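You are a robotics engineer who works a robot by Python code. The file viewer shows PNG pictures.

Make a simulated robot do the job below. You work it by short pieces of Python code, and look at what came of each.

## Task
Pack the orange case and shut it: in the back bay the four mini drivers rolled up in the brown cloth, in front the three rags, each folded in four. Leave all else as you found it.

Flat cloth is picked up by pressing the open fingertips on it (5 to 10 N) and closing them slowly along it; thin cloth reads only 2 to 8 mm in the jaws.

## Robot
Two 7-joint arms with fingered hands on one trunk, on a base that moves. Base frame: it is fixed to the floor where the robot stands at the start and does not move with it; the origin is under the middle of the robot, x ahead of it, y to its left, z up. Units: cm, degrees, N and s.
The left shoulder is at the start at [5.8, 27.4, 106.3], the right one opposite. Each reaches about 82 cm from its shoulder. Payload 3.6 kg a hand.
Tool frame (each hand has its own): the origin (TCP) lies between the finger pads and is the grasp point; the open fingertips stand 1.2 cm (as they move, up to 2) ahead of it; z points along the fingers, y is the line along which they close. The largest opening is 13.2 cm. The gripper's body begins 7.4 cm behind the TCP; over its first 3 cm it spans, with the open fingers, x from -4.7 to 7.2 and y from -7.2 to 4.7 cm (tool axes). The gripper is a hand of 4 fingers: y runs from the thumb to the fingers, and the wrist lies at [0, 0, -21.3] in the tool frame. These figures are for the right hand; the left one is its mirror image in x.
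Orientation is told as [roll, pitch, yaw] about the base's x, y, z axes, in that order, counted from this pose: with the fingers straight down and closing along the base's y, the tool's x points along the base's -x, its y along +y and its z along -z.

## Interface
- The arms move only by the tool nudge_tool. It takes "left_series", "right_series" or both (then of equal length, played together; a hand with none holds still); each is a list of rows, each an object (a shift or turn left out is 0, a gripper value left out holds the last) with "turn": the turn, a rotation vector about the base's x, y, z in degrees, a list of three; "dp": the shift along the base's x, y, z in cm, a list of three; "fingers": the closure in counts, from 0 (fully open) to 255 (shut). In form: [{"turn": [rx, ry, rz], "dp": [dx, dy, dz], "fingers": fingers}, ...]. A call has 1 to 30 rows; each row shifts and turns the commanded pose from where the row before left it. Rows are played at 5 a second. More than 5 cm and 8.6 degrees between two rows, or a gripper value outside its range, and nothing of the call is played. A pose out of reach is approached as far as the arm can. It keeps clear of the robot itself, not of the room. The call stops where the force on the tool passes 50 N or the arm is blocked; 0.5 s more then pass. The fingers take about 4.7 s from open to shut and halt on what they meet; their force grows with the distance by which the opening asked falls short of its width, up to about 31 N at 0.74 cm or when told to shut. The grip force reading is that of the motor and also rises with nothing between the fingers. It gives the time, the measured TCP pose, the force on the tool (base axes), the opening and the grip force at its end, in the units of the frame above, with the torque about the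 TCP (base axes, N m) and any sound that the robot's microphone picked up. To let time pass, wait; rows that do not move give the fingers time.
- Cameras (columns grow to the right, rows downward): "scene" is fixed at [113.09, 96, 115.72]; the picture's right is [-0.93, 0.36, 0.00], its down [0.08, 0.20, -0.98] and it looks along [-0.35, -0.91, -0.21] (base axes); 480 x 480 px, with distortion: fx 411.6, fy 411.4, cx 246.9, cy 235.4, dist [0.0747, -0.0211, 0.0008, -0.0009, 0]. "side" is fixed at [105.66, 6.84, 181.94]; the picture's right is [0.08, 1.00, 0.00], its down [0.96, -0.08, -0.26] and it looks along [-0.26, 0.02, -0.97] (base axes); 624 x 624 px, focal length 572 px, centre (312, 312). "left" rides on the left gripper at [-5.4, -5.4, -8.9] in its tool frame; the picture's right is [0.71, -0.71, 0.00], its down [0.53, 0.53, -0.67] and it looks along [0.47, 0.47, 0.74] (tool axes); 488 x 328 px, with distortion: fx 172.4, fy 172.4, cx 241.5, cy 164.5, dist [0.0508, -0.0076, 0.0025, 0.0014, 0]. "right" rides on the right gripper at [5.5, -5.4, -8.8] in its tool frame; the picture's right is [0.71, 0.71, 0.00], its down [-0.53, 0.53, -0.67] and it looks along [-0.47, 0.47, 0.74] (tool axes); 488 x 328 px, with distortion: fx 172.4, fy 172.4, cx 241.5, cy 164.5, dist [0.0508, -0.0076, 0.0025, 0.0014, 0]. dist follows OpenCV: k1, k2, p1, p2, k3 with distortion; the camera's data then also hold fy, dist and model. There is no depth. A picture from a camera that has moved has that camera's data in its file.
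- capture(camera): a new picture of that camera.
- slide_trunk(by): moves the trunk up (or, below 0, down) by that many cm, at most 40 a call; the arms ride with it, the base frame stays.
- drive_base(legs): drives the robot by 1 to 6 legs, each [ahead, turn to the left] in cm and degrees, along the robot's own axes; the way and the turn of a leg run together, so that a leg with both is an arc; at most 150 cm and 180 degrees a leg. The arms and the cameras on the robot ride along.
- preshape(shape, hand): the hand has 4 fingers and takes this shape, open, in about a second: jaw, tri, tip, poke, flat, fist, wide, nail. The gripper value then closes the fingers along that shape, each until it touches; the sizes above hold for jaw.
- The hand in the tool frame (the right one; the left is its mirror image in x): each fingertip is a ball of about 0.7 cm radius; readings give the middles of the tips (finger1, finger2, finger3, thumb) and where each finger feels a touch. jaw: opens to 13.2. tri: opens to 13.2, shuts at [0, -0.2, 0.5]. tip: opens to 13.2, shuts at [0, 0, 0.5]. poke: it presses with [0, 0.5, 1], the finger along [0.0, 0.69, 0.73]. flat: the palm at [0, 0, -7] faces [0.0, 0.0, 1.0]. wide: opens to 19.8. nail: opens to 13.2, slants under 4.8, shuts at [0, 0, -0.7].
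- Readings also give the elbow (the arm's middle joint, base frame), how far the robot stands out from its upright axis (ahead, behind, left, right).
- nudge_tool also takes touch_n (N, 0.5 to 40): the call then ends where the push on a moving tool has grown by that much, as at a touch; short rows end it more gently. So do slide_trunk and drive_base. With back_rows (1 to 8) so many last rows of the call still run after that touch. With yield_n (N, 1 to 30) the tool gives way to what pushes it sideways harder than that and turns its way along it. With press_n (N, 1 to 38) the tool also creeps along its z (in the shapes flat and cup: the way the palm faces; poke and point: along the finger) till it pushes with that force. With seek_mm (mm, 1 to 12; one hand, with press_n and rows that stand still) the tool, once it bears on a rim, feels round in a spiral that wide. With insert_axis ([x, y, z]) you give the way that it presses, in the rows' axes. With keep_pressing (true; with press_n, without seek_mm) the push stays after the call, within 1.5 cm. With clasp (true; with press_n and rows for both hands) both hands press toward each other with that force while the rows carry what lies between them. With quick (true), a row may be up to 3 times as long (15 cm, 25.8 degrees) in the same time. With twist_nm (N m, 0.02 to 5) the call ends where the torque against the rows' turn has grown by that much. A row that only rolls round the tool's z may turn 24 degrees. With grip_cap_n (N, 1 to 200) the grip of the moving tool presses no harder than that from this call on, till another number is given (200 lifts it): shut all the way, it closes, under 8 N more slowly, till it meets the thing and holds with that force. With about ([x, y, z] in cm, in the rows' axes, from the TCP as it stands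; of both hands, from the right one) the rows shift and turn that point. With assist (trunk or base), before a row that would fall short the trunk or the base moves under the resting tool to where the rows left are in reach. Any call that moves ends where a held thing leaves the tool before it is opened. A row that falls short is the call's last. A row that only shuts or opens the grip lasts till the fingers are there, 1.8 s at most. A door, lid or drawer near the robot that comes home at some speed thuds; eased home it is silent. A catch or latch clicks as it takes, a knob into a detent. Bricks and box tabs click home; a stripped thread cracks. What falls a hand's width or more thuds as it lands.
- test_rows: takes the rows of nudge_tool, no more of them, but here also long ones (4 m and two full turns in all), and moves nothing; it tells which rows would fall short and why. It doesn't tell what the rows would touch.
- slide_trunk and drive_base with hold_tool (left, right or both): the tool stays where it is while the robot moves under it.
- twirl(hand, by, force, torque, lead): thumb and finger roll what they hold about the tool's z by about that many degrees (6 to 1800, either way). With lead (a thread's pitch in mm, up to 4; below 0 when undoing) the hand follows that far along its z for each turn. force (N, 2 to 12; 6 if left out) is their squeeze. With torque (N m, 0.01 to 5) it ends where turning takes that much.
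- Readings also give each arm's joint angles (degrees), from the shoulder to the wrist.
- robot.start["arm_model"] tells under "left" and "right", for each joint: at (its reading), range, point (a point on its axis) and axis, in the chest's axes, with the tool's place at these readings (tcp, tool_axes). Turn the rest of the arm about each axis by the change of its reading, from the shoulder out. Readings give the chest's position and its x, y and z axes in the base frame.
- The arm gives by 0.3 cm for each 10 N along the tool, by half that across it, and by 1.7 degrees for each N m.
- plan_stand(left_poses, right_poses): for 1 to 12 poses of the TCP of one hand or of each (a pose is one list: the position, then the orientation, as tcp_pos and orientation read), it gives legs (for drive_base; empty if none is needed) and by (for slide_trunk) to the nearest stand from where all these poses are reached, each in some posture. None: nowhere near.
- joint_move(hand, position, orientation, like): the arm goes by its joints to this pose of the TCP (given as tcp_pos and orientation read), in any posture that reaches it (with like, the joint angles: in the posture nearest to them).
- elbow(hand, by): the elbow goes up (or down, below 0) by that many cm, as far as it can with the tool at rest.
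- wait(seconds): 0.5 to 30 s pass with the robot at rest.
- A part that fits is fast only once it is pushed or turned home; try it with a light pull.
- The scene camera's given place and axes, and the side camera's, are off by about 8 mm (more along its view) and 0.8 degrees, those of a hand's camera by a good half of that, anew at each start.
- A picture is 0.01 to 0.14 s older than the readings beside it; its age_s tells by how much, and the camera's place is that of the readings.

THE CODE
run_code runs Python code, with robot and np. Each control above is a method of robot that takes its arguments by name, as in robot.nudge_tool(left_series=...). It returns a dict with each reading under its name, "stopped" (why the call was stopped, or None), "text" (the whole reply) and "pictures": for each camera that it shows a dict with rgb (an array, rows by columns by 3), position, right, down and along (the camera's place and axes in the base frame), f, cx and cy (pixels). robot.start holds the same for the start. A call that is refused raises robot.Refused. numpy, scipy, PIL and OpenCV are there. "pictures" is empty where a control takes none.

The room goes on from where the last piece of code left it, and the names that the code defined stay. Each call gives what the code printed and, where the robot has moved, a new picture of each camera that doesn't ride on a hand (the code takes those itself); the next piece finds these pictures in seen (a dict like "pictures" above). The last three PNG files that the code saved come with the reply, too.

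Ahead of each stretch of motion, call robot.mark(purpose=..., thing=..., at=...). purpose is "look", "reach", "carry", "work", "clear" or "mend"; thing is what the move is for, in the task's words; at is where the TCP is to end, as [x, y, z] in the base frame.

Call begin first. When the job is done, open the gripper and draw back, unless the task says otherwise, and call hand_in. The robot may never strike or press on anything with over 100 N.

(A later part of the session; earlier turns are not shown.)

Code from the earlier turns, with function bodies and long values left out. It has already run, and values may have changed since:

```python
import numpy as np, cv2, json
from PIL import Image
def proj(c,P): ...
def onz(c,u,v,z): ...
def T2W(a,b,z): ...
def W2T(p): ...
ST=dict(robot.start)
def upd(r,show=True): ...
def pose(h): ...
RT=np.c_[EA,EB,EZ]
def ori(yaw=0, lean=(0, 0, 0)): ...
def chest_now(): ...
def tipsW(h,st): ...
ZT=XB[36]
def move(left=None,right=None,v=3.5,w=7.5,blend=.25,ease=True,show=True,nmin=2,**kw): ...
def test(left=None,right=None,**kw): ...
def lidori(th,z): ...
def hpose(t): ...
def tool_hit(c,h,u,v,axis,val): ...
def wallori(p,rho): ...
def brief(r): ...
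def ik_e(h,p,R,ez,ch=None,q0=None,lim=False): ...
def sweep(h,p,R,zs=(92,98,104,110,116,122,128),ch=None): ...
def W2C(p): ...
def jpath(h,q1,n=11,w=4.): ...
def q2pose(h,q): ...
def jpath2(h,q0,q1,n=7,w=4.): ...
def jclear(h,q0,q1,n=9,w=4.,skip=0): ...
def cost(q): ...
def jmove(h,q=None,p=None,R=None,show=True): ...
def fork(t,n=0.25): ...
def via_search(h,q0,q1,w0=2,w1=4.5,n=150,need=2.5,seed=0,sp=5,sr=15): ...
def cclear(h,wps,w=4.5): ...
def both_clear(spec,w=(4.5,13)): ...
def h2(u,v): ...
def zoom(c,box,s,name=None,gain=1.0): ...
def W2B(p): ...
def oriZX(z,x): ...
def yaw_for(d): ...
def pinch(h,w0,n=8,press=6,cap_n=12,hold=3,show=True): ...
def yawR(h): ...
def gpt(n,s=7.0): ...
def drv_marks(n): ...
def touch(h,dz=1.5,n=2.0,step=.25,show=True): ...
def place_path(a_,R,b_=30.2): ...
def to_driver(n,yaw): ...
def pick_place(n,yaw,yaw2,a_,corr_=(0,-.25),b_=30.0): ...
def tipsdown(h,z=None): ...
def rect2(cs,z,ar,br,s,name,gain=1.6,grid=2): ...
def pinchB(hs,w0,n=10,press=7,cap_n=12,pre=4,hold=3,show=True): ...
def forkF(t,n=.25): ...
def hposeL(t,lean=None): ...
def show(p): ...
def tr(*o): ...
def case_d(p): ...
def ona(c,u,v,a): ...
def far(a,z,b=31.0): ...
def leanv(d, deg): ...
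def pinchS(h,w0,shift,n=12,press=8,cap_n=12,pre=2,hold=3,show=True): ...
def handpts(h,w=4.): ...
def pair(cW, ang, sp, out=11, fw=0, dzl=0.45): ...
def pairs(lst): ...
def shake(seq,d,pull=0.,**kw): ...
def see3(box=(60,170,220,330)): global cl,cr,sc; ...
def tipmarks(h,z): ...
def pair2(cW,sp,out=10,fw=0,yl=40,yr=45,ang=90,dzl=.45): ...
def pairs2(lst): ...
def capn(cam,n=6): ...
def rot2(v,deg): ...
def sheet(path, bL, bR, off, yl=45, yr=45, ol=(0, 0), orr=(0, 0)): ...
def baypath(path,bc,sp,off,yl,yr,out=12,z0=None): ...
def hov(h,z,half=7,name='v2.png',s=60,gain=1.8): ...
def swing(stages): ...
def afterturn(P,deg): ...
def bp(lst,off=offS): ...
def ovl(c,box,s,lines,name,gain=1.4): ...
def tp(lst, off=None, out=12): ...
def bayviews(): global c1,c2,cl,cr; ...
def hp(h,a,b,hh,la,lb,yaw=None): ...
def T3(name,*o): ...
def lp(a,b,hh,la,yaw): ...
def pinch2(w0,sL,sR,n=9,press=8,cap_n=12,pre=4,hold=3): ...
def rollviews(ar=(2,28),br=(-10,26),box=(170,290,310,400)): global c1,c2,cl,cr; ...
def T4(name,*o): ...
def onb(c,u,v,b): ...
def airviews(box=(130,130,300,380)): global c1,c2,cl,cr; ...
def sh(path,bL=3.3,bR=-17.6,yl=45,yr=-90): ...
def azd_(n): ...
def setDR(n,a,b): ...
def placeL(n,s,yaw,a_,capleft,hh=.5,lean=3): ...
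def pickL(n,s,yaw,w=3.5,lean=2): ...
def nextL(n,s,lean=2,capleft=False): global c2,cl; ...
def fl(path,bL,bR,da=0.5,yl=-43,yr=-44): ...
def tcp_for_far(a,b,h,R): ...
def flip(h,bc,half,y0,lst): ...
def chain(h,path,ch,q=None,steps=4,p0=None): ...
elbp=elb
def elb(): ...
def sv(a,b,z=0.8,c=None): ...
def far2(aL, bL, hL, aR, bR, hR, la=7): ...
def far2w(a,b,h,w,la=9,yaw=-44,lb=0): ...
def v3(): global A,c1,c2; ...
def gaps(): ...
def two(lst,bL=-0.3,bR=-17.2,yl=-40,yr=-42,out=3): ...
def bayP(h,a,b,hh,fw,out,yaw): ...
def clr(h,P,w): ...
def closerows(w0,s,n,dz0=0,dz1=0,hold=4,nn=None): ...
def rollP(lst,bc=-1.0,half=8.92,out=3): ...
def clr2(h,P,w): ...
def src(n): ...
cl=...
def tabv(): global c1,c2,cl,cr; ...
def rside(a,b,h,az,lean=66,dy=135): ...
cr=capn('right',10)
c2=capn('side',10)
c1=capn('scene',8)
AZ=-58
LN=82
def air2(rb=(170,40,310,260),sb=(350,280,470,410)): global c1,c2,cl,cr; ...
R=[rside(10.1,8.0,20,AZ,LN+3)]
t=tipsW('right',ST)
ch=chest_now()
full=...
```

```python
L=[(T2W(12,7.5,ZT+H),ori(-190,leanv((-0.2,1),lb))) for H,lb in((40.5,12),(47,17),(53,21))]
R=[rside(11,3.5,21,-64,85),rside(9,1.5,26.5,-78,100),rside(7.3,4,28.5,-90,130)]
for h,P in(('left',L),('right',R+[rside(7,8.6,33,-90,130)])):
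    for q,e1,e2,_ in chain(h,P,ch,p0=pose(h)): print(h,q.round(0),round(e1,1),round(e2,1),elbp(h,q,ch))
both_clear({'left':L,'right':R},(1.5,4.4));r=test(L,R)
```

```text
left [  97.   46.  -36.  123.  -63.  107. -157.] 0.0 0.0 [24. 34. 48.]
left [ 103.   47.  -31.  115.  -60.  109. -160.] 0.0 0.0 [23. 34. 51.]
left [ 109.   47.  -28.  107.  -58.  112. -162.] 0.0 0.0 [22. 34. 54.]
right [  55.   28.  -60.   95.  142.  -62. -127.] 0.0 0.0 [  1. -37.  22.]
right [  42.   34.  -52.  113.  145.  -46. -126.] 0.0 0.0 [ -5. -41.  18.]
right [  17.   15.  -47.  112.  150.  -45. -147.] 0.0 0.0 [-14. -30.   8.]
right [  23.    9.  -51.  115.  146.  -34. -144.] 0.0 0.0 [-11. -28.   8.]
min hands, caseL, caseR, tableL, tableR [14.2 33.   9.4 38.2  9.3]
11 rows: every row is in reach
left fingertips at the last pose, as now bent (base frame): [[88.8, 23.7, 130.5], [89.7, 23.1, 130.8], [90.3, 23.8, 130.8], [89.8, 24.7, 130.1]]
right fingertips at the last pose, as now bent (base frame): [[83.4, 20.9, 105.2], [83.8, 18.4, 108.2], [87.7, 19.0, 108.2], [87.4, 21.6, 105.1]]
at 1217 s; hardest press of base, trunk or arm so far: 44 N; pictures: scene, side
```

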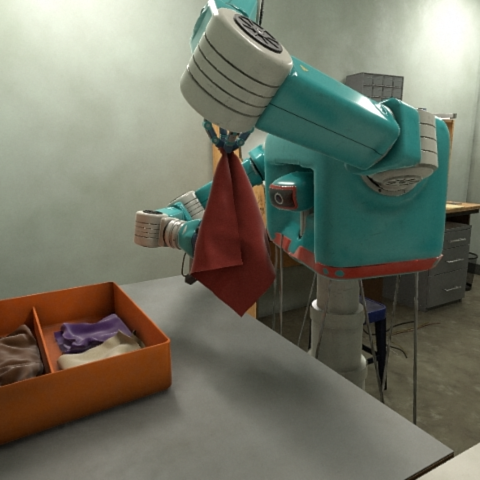

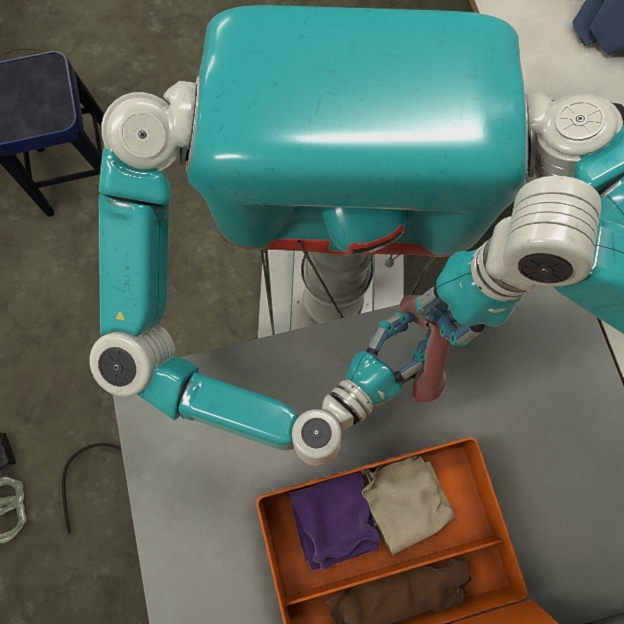

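```python
robot.mark(purpose='reach',thing='red rag, second corner',at=R[-1][0].round(1).tolist())
move(L,R,v=2.0,w=5)
def air3(rb=(150,20,330,260),sb=(350,250,500,400),cb=(170,60,300,280)):
    global c1,c2,cl,cr
    c1=capn('scene',8);c2=capn('side',8);cr=capn('right',8);cl=capn('left',4)
    zoom(c1,cb,5,'v1.png',1.8);zoom(c2,sb,7,'v3.png',1.7);zoom(cr,rb,5,'v2.png',1.7)
    for p in tipsW('right',ST): print((W2T(p)-[0,0,ZT]).round(1),proj(c2,p).round(0),proj(cr,p).round(0))
air3()
```

```text
t=1220.3 stopped=None
 l: T[12.06, 7.5, 130.88] o[19.3, 7.7, -179.6] F[0.8, 0.2, 1.6] open 1.56 g 13.0 q[111, 50, -32, 106, -57, 109, -164]
 r: T[7.3, 4.01, 106.42] o[140.1, -32.8, -24.0] F[0.1, -1.8, 0.4] open 4.35 g 0.0 q[12, 9, -42, 112, 139, -49, -139]
elbows [ 20.8  34.7 132.7] [-16.  -27.5  84.5]
[ 5.3  5.7 27.3] [[398. 294.]] [[274. 123.]]
[ 5.4  3.2 30.4] [[383. 292.]] [[266. 171.]]
[ 9.3  3.2 30.4] [[392. 319.]] [[214. 170.]]
[ 9.4  5.7 27.3] [[407. 321.]] [[206. 122.]]
at 1221 s; hardest press of base, trunk or arm so far: 44 N; pictures: scene, side, v1.png, v3.png, v2.png
```

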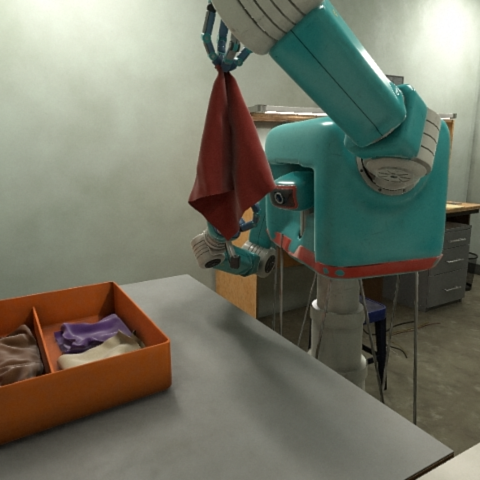

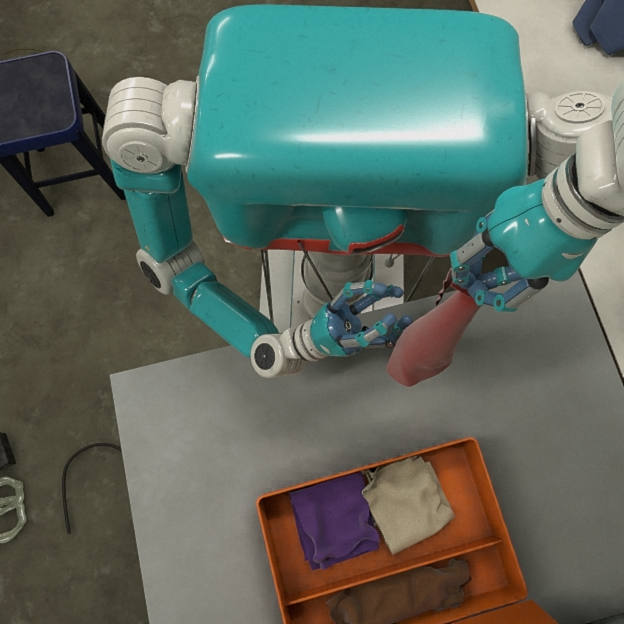

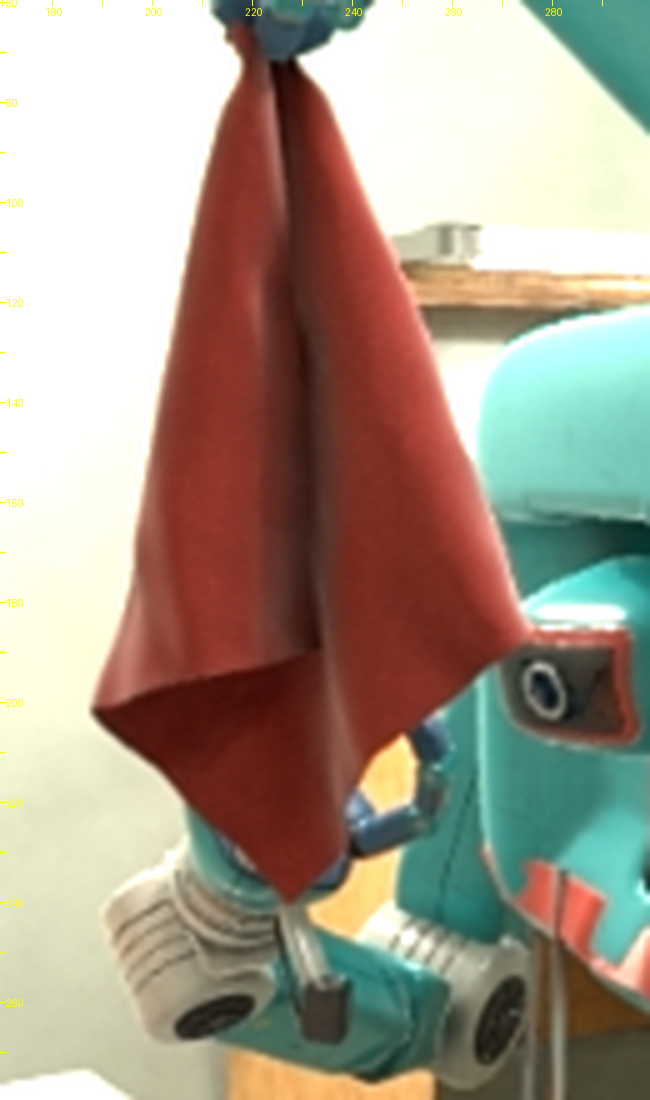

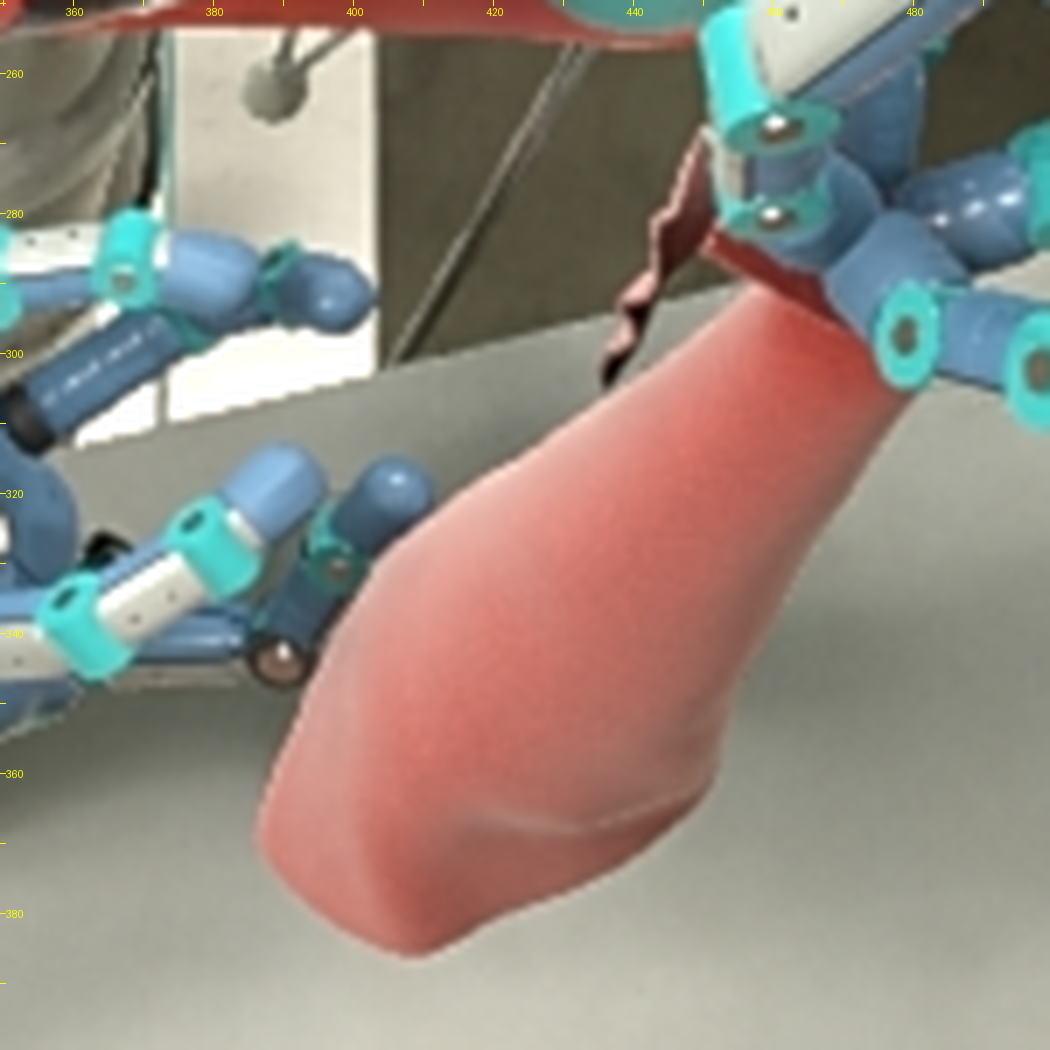

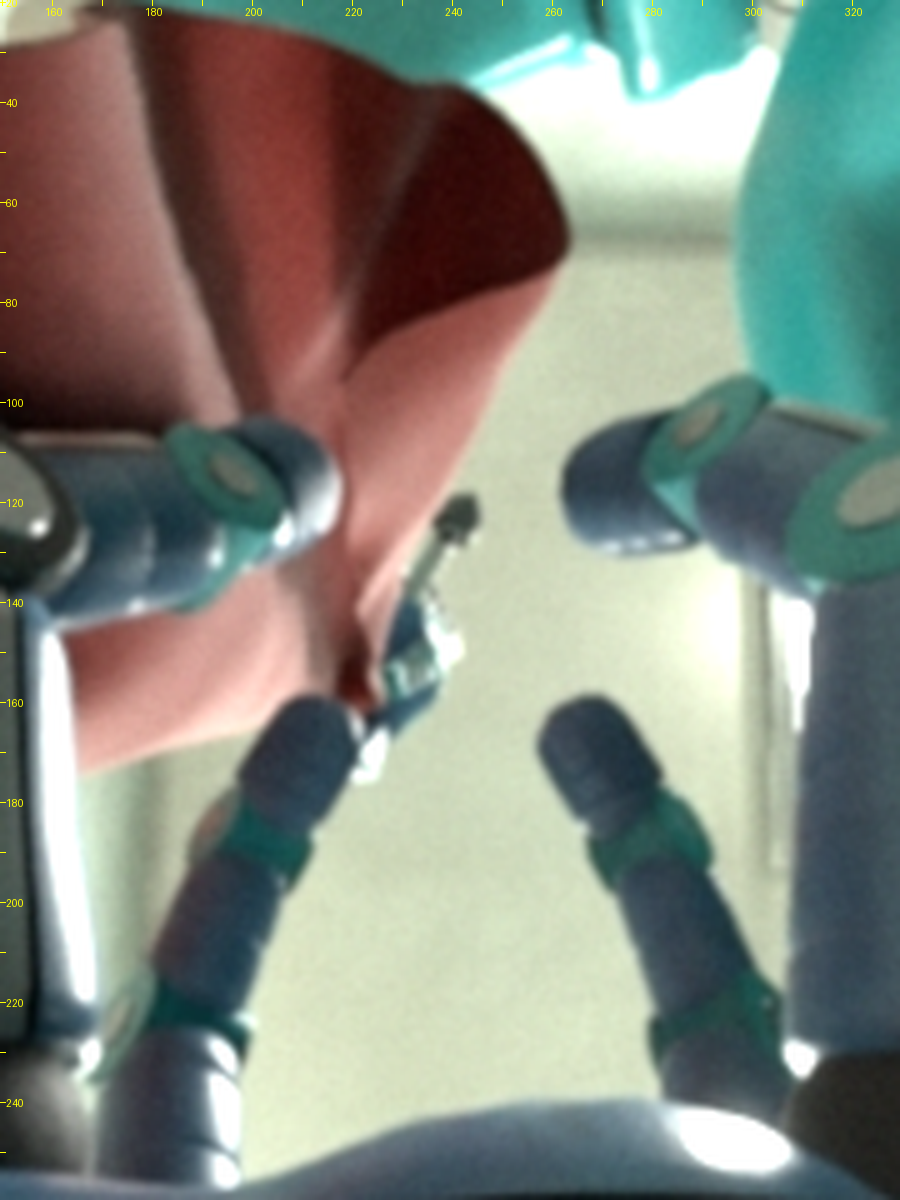

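```python
P=T4('corner',(c2,436,305),(cr,218,96))
T4('lobe',(c1,276,187),(cr,263,68))
T4('bottom edge mid',(c2,443,283),(cr,238,80))
T4('pocket far',(c1,251,205),(cr,236,36))
T4('pocket far2',(c1,240,213),(cr,200,25))
zoom(cr,(100,0,300,200),5,'v2.png',1.9)
for uv in [(218,96),(225,87),(238,80),(252,76),(263,68),(255,48),(236,36)]:
    print(uv,(W2T(onz(cr,*uv,ZT+31.3))-[0,0,ZT]).round(1))
print((W2T(np.array(cr['position']))-[0,0,ZT]).round(1))
```

```text
corner [ 9.   9.3 30.9] [0.15, 0.15]
lobe [ 5.2 12.8 31.8] [0.25, 0.25]
bottom edge mid [ 7.  11.  31.6] [0.62, 0.62]
pocket far [ 8.3 11.2 28. ] [0.88, 0.88]
pocket far2 [10.4 10.9 26.8] [0.83, 0.83]
(218, 96) [ 9.2  9.6 31.3]
(225, 87) [ 8.7 10.4 31.3]
(238, 80) [ 7.6 11.1 31.3]
(252, 76) [ 6.4 11.5 31.3]
(263, 68) [ 5.4 12.2 31.3]
(255, 48) [ 6.1 14.1 31.3]
(236, 36) [ 7.8 15.2 31.3]
[ 7.3  1.9 17.5]
at 1221 s; hardest press of base, trunk or arm so far: 44 N; pictures: v2.png
```

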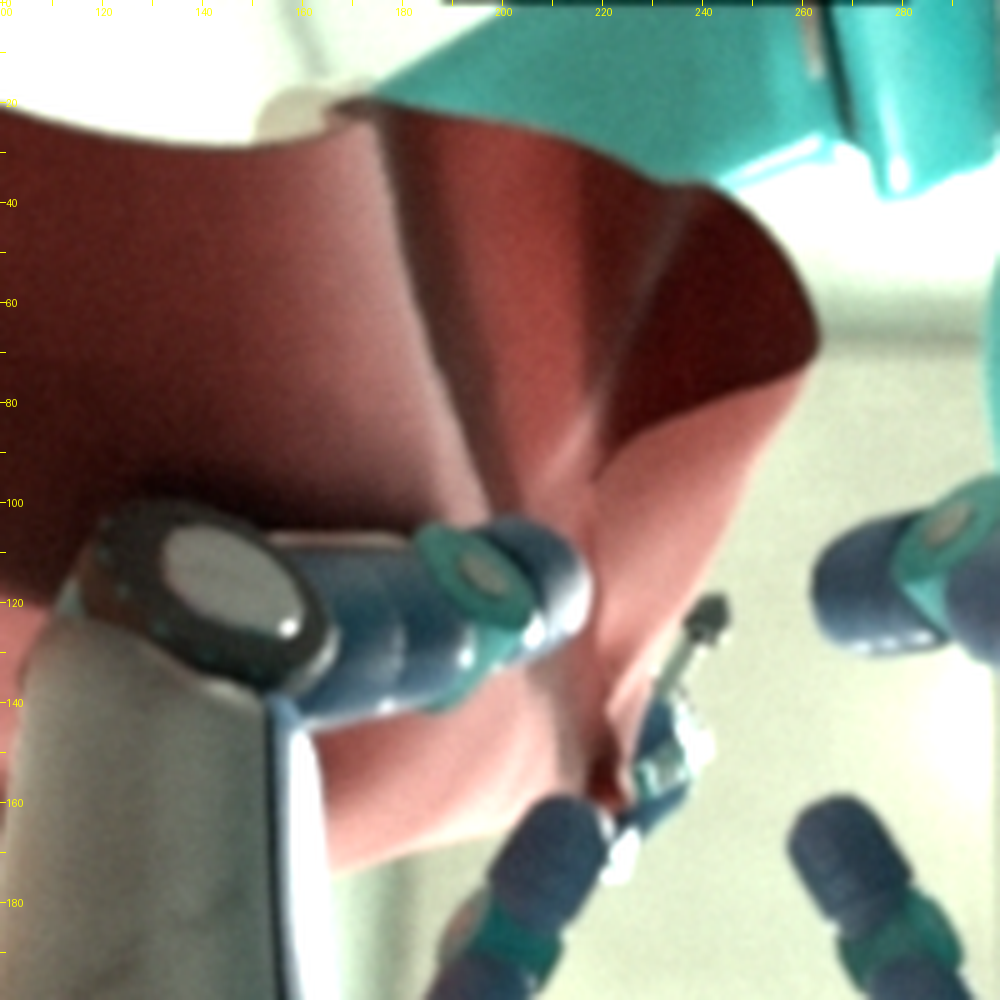

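```python
G=np.array([7.9,10.6,33.2])
for az,ln in((-120,143),(-112,143),(-120,135)):
    Rr=rside(0,0,0,az,ln)[1];ax=RT.T@Rr[:,2];g=G-0.4*ax
    full=[rside(g[0]-.2,g[1]-.6,g[2]-4.0,az,ln)+(3.8,),rside(*g,az,ln)]
    for q,e1,e2,_ in chain('right',full,ch,p0=pose('right')): print(az,q.round(0),round(e1,1),round(e2,1),elbp('right',q,ch))
    both_clear({'right':full},(1.5,4.4));r=test(None,full)
```

```text
-120 [ -12.  -13.  -47.  106.  131.  -49. -171.] 0.0 0.0 [-25. -12.   7.]
-120 [ -10.  -14.  -49.  111.  127.  -41. -167.] 0.0 0.0 [-24. -12.   7.]
min hands, caseL, caseR, tableL, tableR [16.5 43.9 16.  51.4  6.8]
8 rows: right hand would fall short: row 6 (row 6: the arm would meet the robot's body; short by 0.8 cm and 2.0 degrees; another posture of the arm reaches the last pose; with assist the robot looks for a place from which the rows are in reach)
right fingertips at the last pose, as now bent (base frame): [[83.9, 28.4, 109.9], [82.7, 25.5, 112.3], [86.4, 24.1, 112.3], [87.6, 27.1, 109.9]]
-112 [  -5.  -10.  -47.  105.  136.  -49. -166.] 0.0 0.0 [-22. -15.   6.]
-112 [  -2.  -11.  -49.  109.  133.  -41. -162.] 0.0 0.0 [-21. -15.   6.]
min hands, caseL, caseR, tableL, tableR [16.4 43.9 16.  51.4  6.9]
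7 rows: every row is in reach
right fingertips at the last pose, as now bent (base frame): [[83.6, 28.2, 109.9], [82.9, 25.2, 112.3], [86.7, 24.3, 112.3], [87.5, 27.4, 109.9]]
-120 [  -8.   -6.  -50.  113.  127.  -36. -165.] 0.0 0.0 [-25. -16.   6.]
-120 [  -3.   -6.  -53.  118.  123.  -27. -159.] 0.0 0.0 [-22. -17.   6.]
min hands, caseL, caseR, tableL, tableR [16.3 43.9 16.1 51.4  8.6]
8 rows: every row is in reach
right fingertips at the last pose, as now bent (base frame): [[83.8, 28.3, 109.7], [82.8, 25.7, 112.5], [86.5, 24.3, 112.5], [87.6, 26.9, 109.6]]
at 1221 s; hardest press of base, trunk or arm so far: 44 N; pictures: scene, side
```

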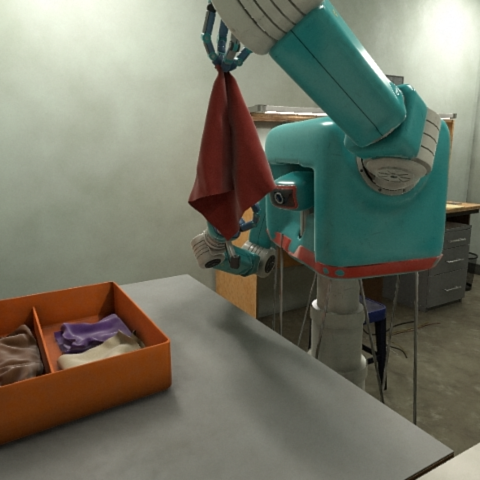

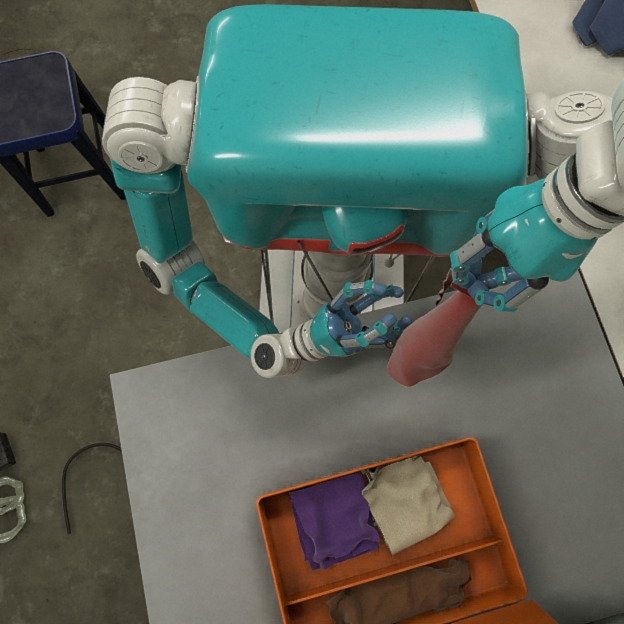

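```python
L=[(T2W(13.0,3.9,ZT+53.5),ori(-167,leanv((-0.5,1),21)))]
R=[rside(7.8,4.2,28.8,-95,138)+(3.9,)]
test(L,R)
robot.mark(purpose='reach',thing='red rag, second corner',at=R[-1][0].round(1).tolist())
move(L,R,v=1.2,w=4)
air3(sb=(330,250,480,400))
```

```text
6 rows: every row is in reach
left fingertips at the last pose, as now bent (base frame): [[90.4, 20.0, 131.0], [91.4, 19.8, 131.4], [91.7, 20.6, 131.2], [90.9, 21.3, 130.6]]
right fingertips at the last pose, as now bent (base frame): [[83.9, 21.5, 105.6], [84.2, 18.6, 108.3], [88.1, 18.9, 108.3], [88.0, 21.9, 105.6]]
t=1223.2 stopped=None
 l: T[12.96, 3.87, 131.33] o[20.8, 4.6, -156.9] F[0.8, 0.5, 1.5] open 1.54 g 12.6 q[120, 50, -44, 102, -60, 104, -146]
 r: T[7.84, 4.26, 106.6] o[147.6, -28.2, -32.3] F[0.1, -1.9, 0.2] open 3.91 g 0.1 q[5, 1, -40, 108, 138, -54, -144]
elbows [ 18.9  33.5 136. ] [-18.5 -22.1  83.6]
[ 6.1  6.1 27.8] [[403. 298.]] [[272. 125.]]
[ 6.   3.3 30.3] [[386. 296.]] [[264. 170.]]
[ 9.5  3.2 30.4] [[392. 321.]] [[217. 168.]]
[ 9.8  5.9 27.8] [[409. 323.]] [[209. 124.]]
at 1224 s; hardest press of base, trunk or arm so far: 44 N; pictures: scene, side, v1.png, v3.png, v2.png
```

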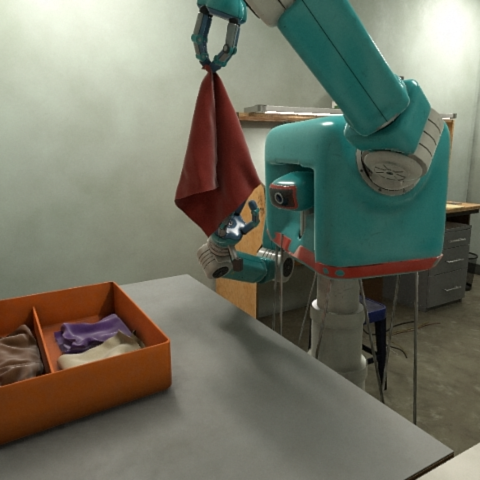

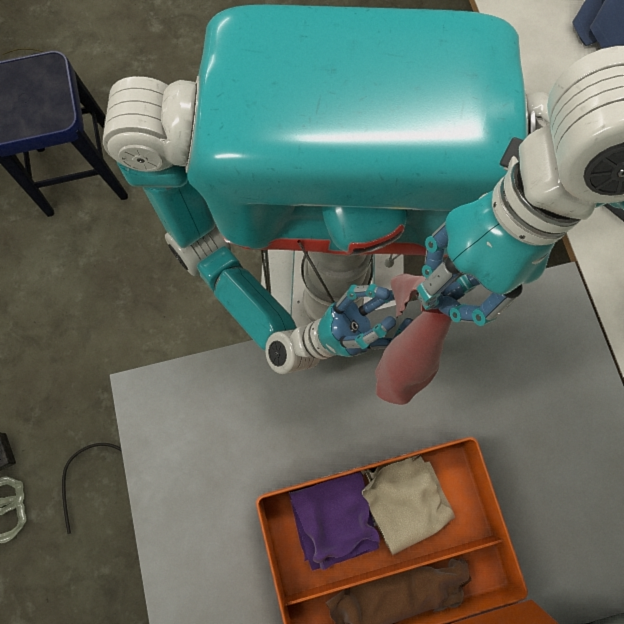

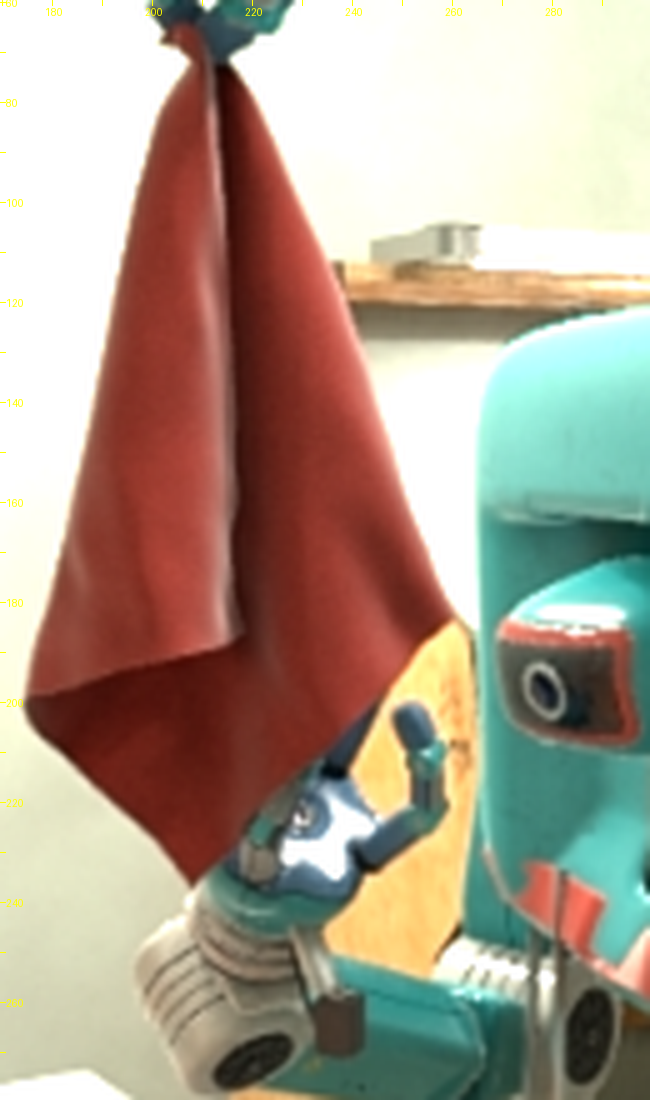

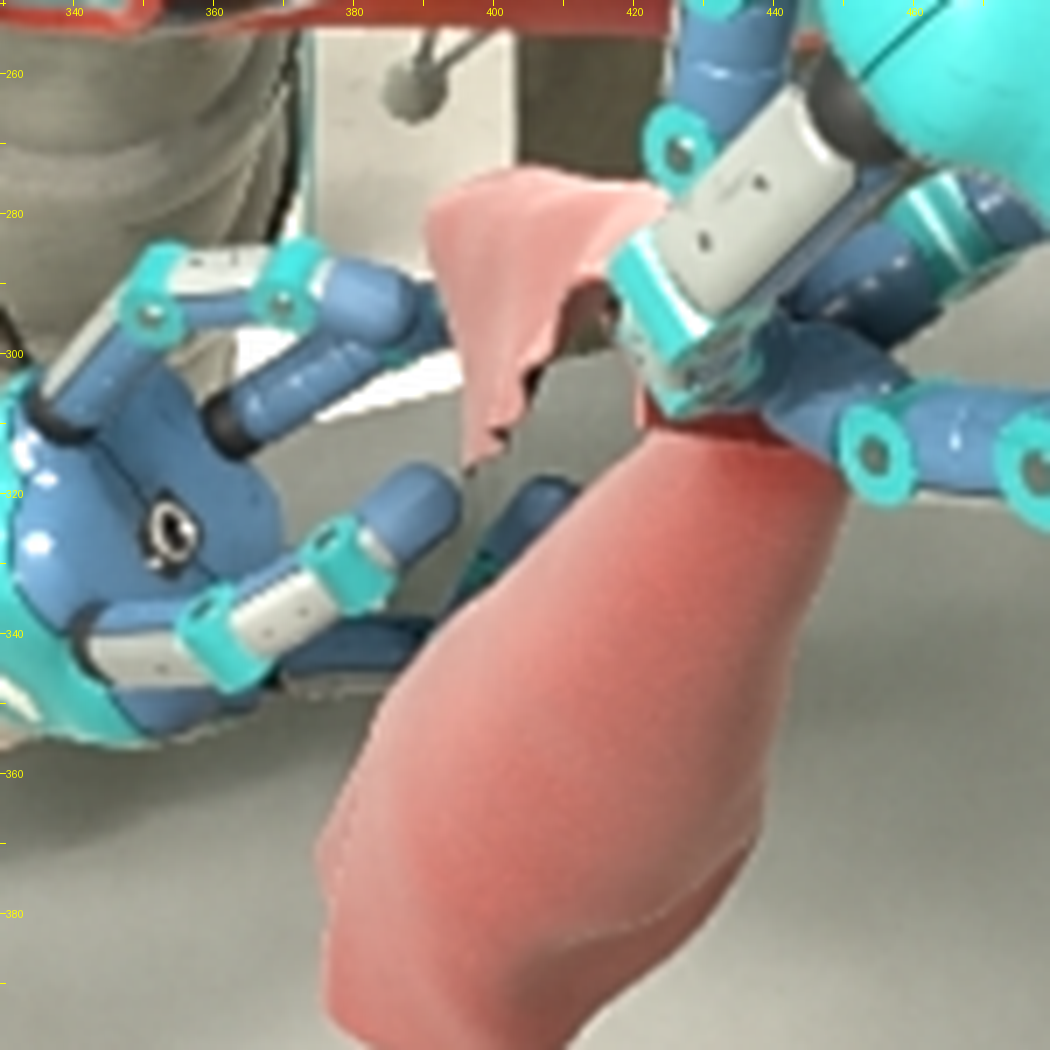

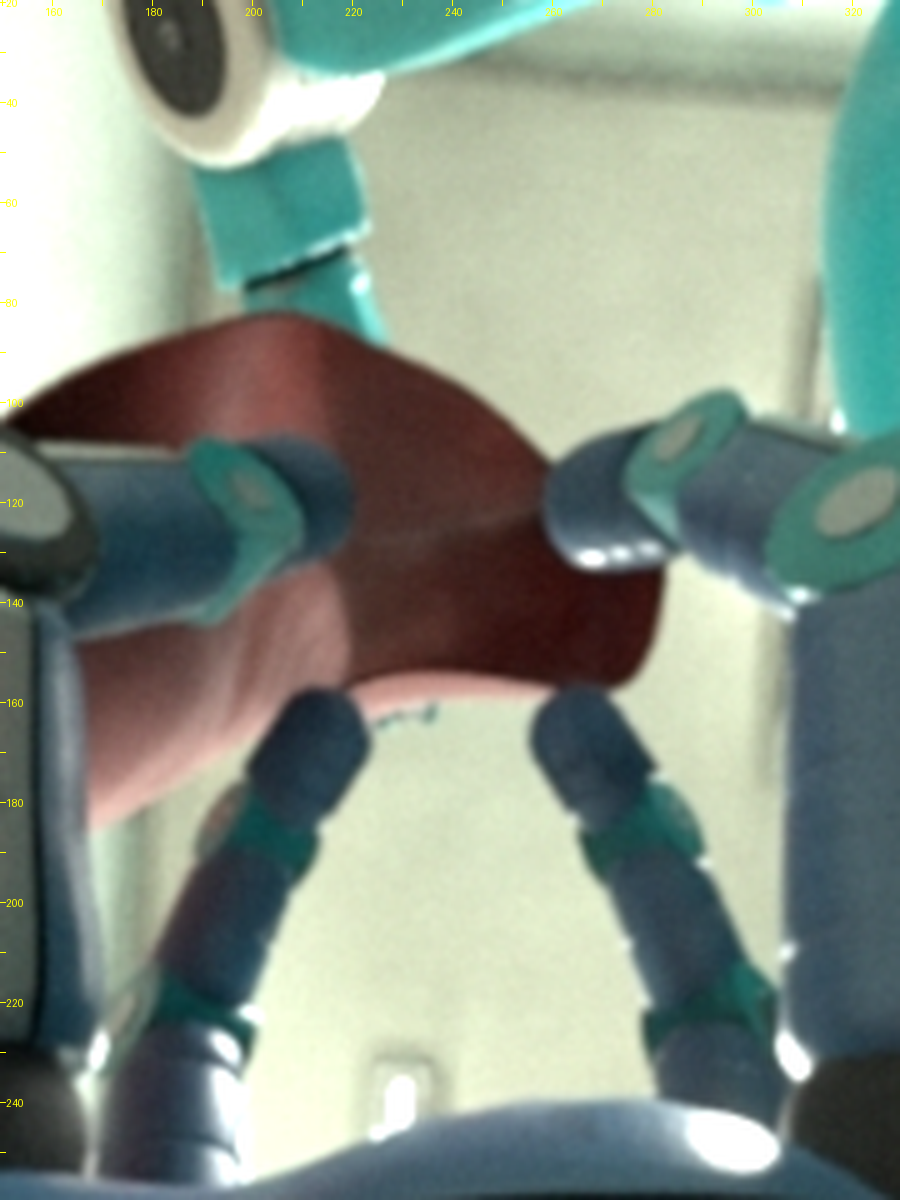

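```python
P=T4('corner',(c2,396,317),(cr,218,158))
T4('mid',(c2,395,303),(cr,240,154))
T4('near lobe',(c2,390,283),(cr,272,157))
T4('lobe',(c1,261,182),(cr,281,145))
```

```text
corner [ 9.3  3.9 30.6] [0.2, 0.2]
mid [ 7.7  4.2 31.3] [0.29, 0.29]
near lobe [ 5.   4.2 32.2] [0.28, 0.28]
lobe [ 4.1  5.8 32.2] [0.39, 0.39]
at 1224 s; hardest press of base, trunk or arm so far: 44 N; pictures: none, as the robot has not moved
```

```python
R=[rside(7.6,3.95,33.0,-95,138)]
robot.mark(purpose='reach',thing='red rag, second corner',at=R[-1][0].round(1).tolist())
move(None,R,v=1.2,w=4)
cr0=capn('right',4);c20=capn('side',4)
A=zoom(cr0,(150,40,330,240),4,None,1.7);B=zoom(c20,(340,250,460,380),6,None,1.7)
M=Image.new('RGB',(A.width+B.width,max(A.height,B.height)));M.paste(A,(0,0));M.paste(B,(A.width,0));M.save('v1.png')
```

```text
t=1225.5 stopped=None
 l: T[12.96, 3.9, 131.32] o[20.8, 4.6, -156.9] F[0.8, 0.7, 1.6] open 1.54 g 12.4 q[120, 50, -44, 102, -60, 104, -146]
 r: T[7.54, 3.95, 110.9] o[147.6, -28.2, -32.8] F[0.1, -2.0, 0.3] open 3.91 g 0.0 q[8, 1, -40, 115, 135, -47, -138]
elbows [ 18.9  33.5 136. ] [-17.4 -22.5  83.8]
at 1226 s; hardest press of base, trunk or arm so far: 44 N; pictures: scene, side, v1.png
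```

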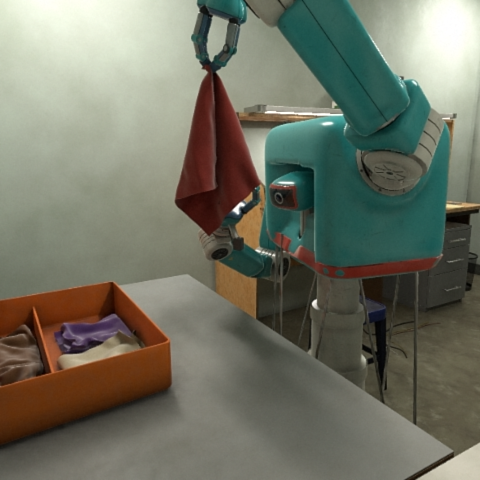

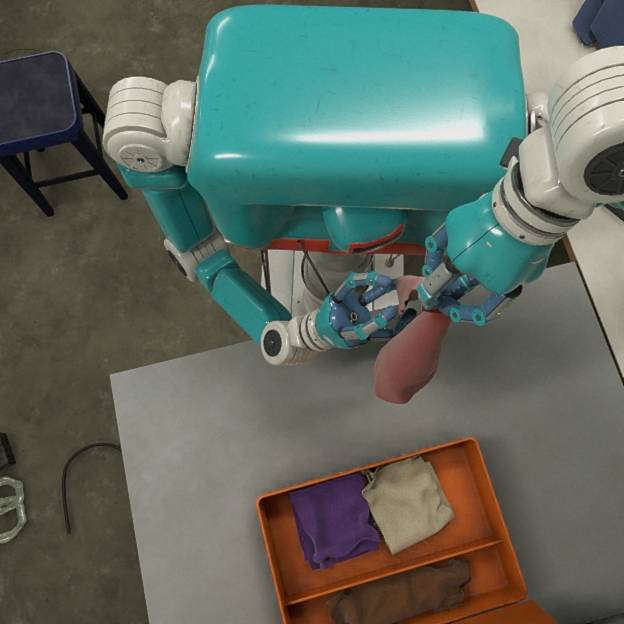

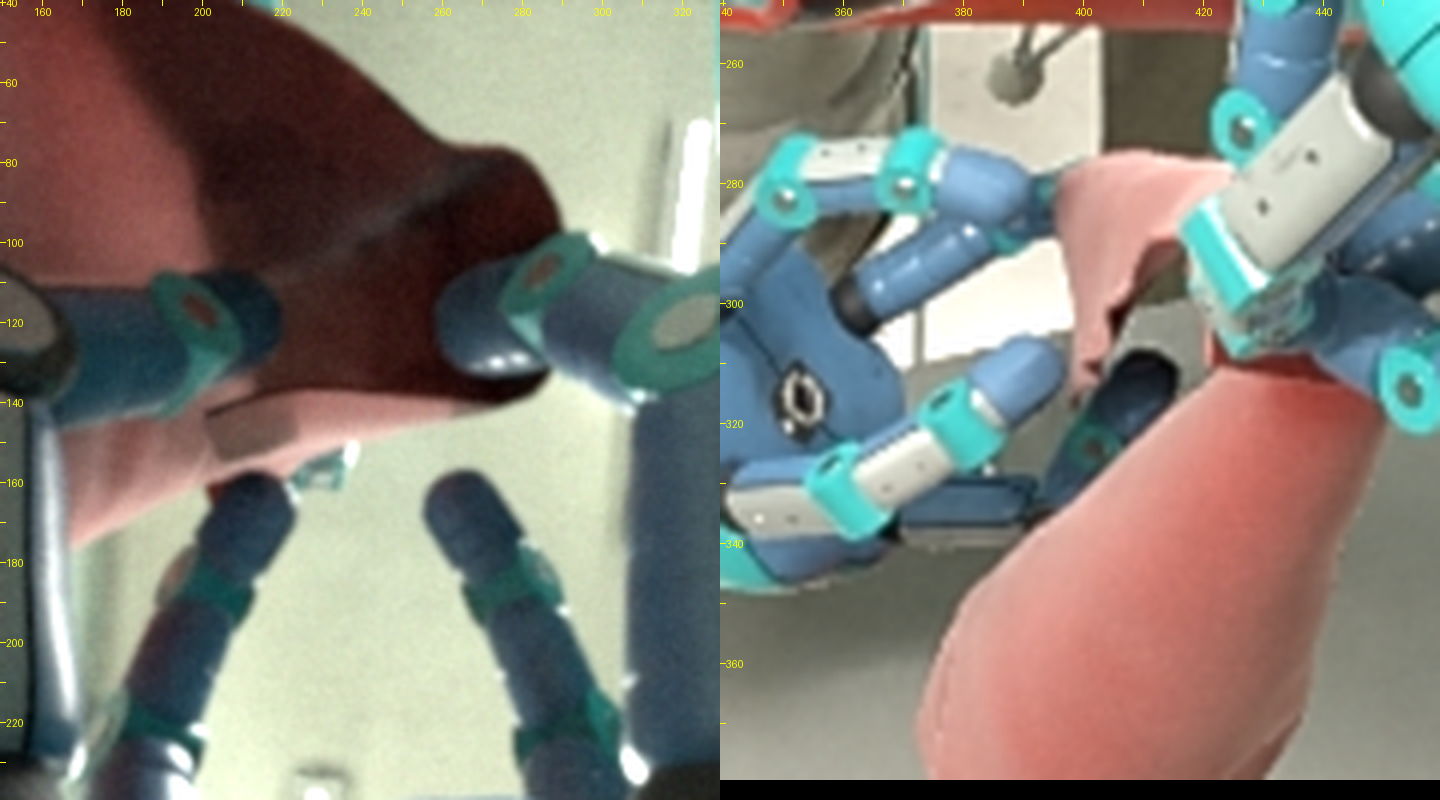

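```python
rows=closerows(3.9,(0,0),8,dz0=0.25,hold=4)
upd(robot.nudge_tool(right_series=rows,grip_cap_n=13))
gaps()
air3(sb=(330,250,480,400))
```

```text
t=1228.9 stopped=None
 l: T[12.96, 3.9, 131.32] o[20.8, 4.6, -156.9] F[0.8, 0.6, 1.5] open 1.54 g 12.9 q[120, 50, -44, 102, -60, 104, -146]
 r: T[7.55, 3.95, 111.1] o[147.6, -28.1, -32.8] F[0.0, -1.8, 0.2] open 1.56 g 12.5 q[8, 1, -40, 116, 135, -47, -137]
  left_mean force: [0.85, 0.55, 1.49]
  right_mean force: [0.01, -1.85, 0.24]
elbows [ 18.9  33.5 136. ] [-17.3 -22.6  83.8]
left opposite tips 1.41 1.74 open 1.54
right opposite tips 1.57 1.78 open 1.56
[ 7.   4.6 33. ] [[400. 295.]] [[250. 145.]]
[ 6.9  3.8 33.8] [[395. 294.]] [[249. 158.]]
[ 7.9  3.5 33.6] [[395. 303.]] [[234. 161.]]
[ 8.3  4.5 32.9] [[402. 305.]] [[230. 145.]]
at 1230 s; hardest press of base, trunk or arm so far: 44 N; pictures: scene, side, v1.png, v3.png, v2.png
```

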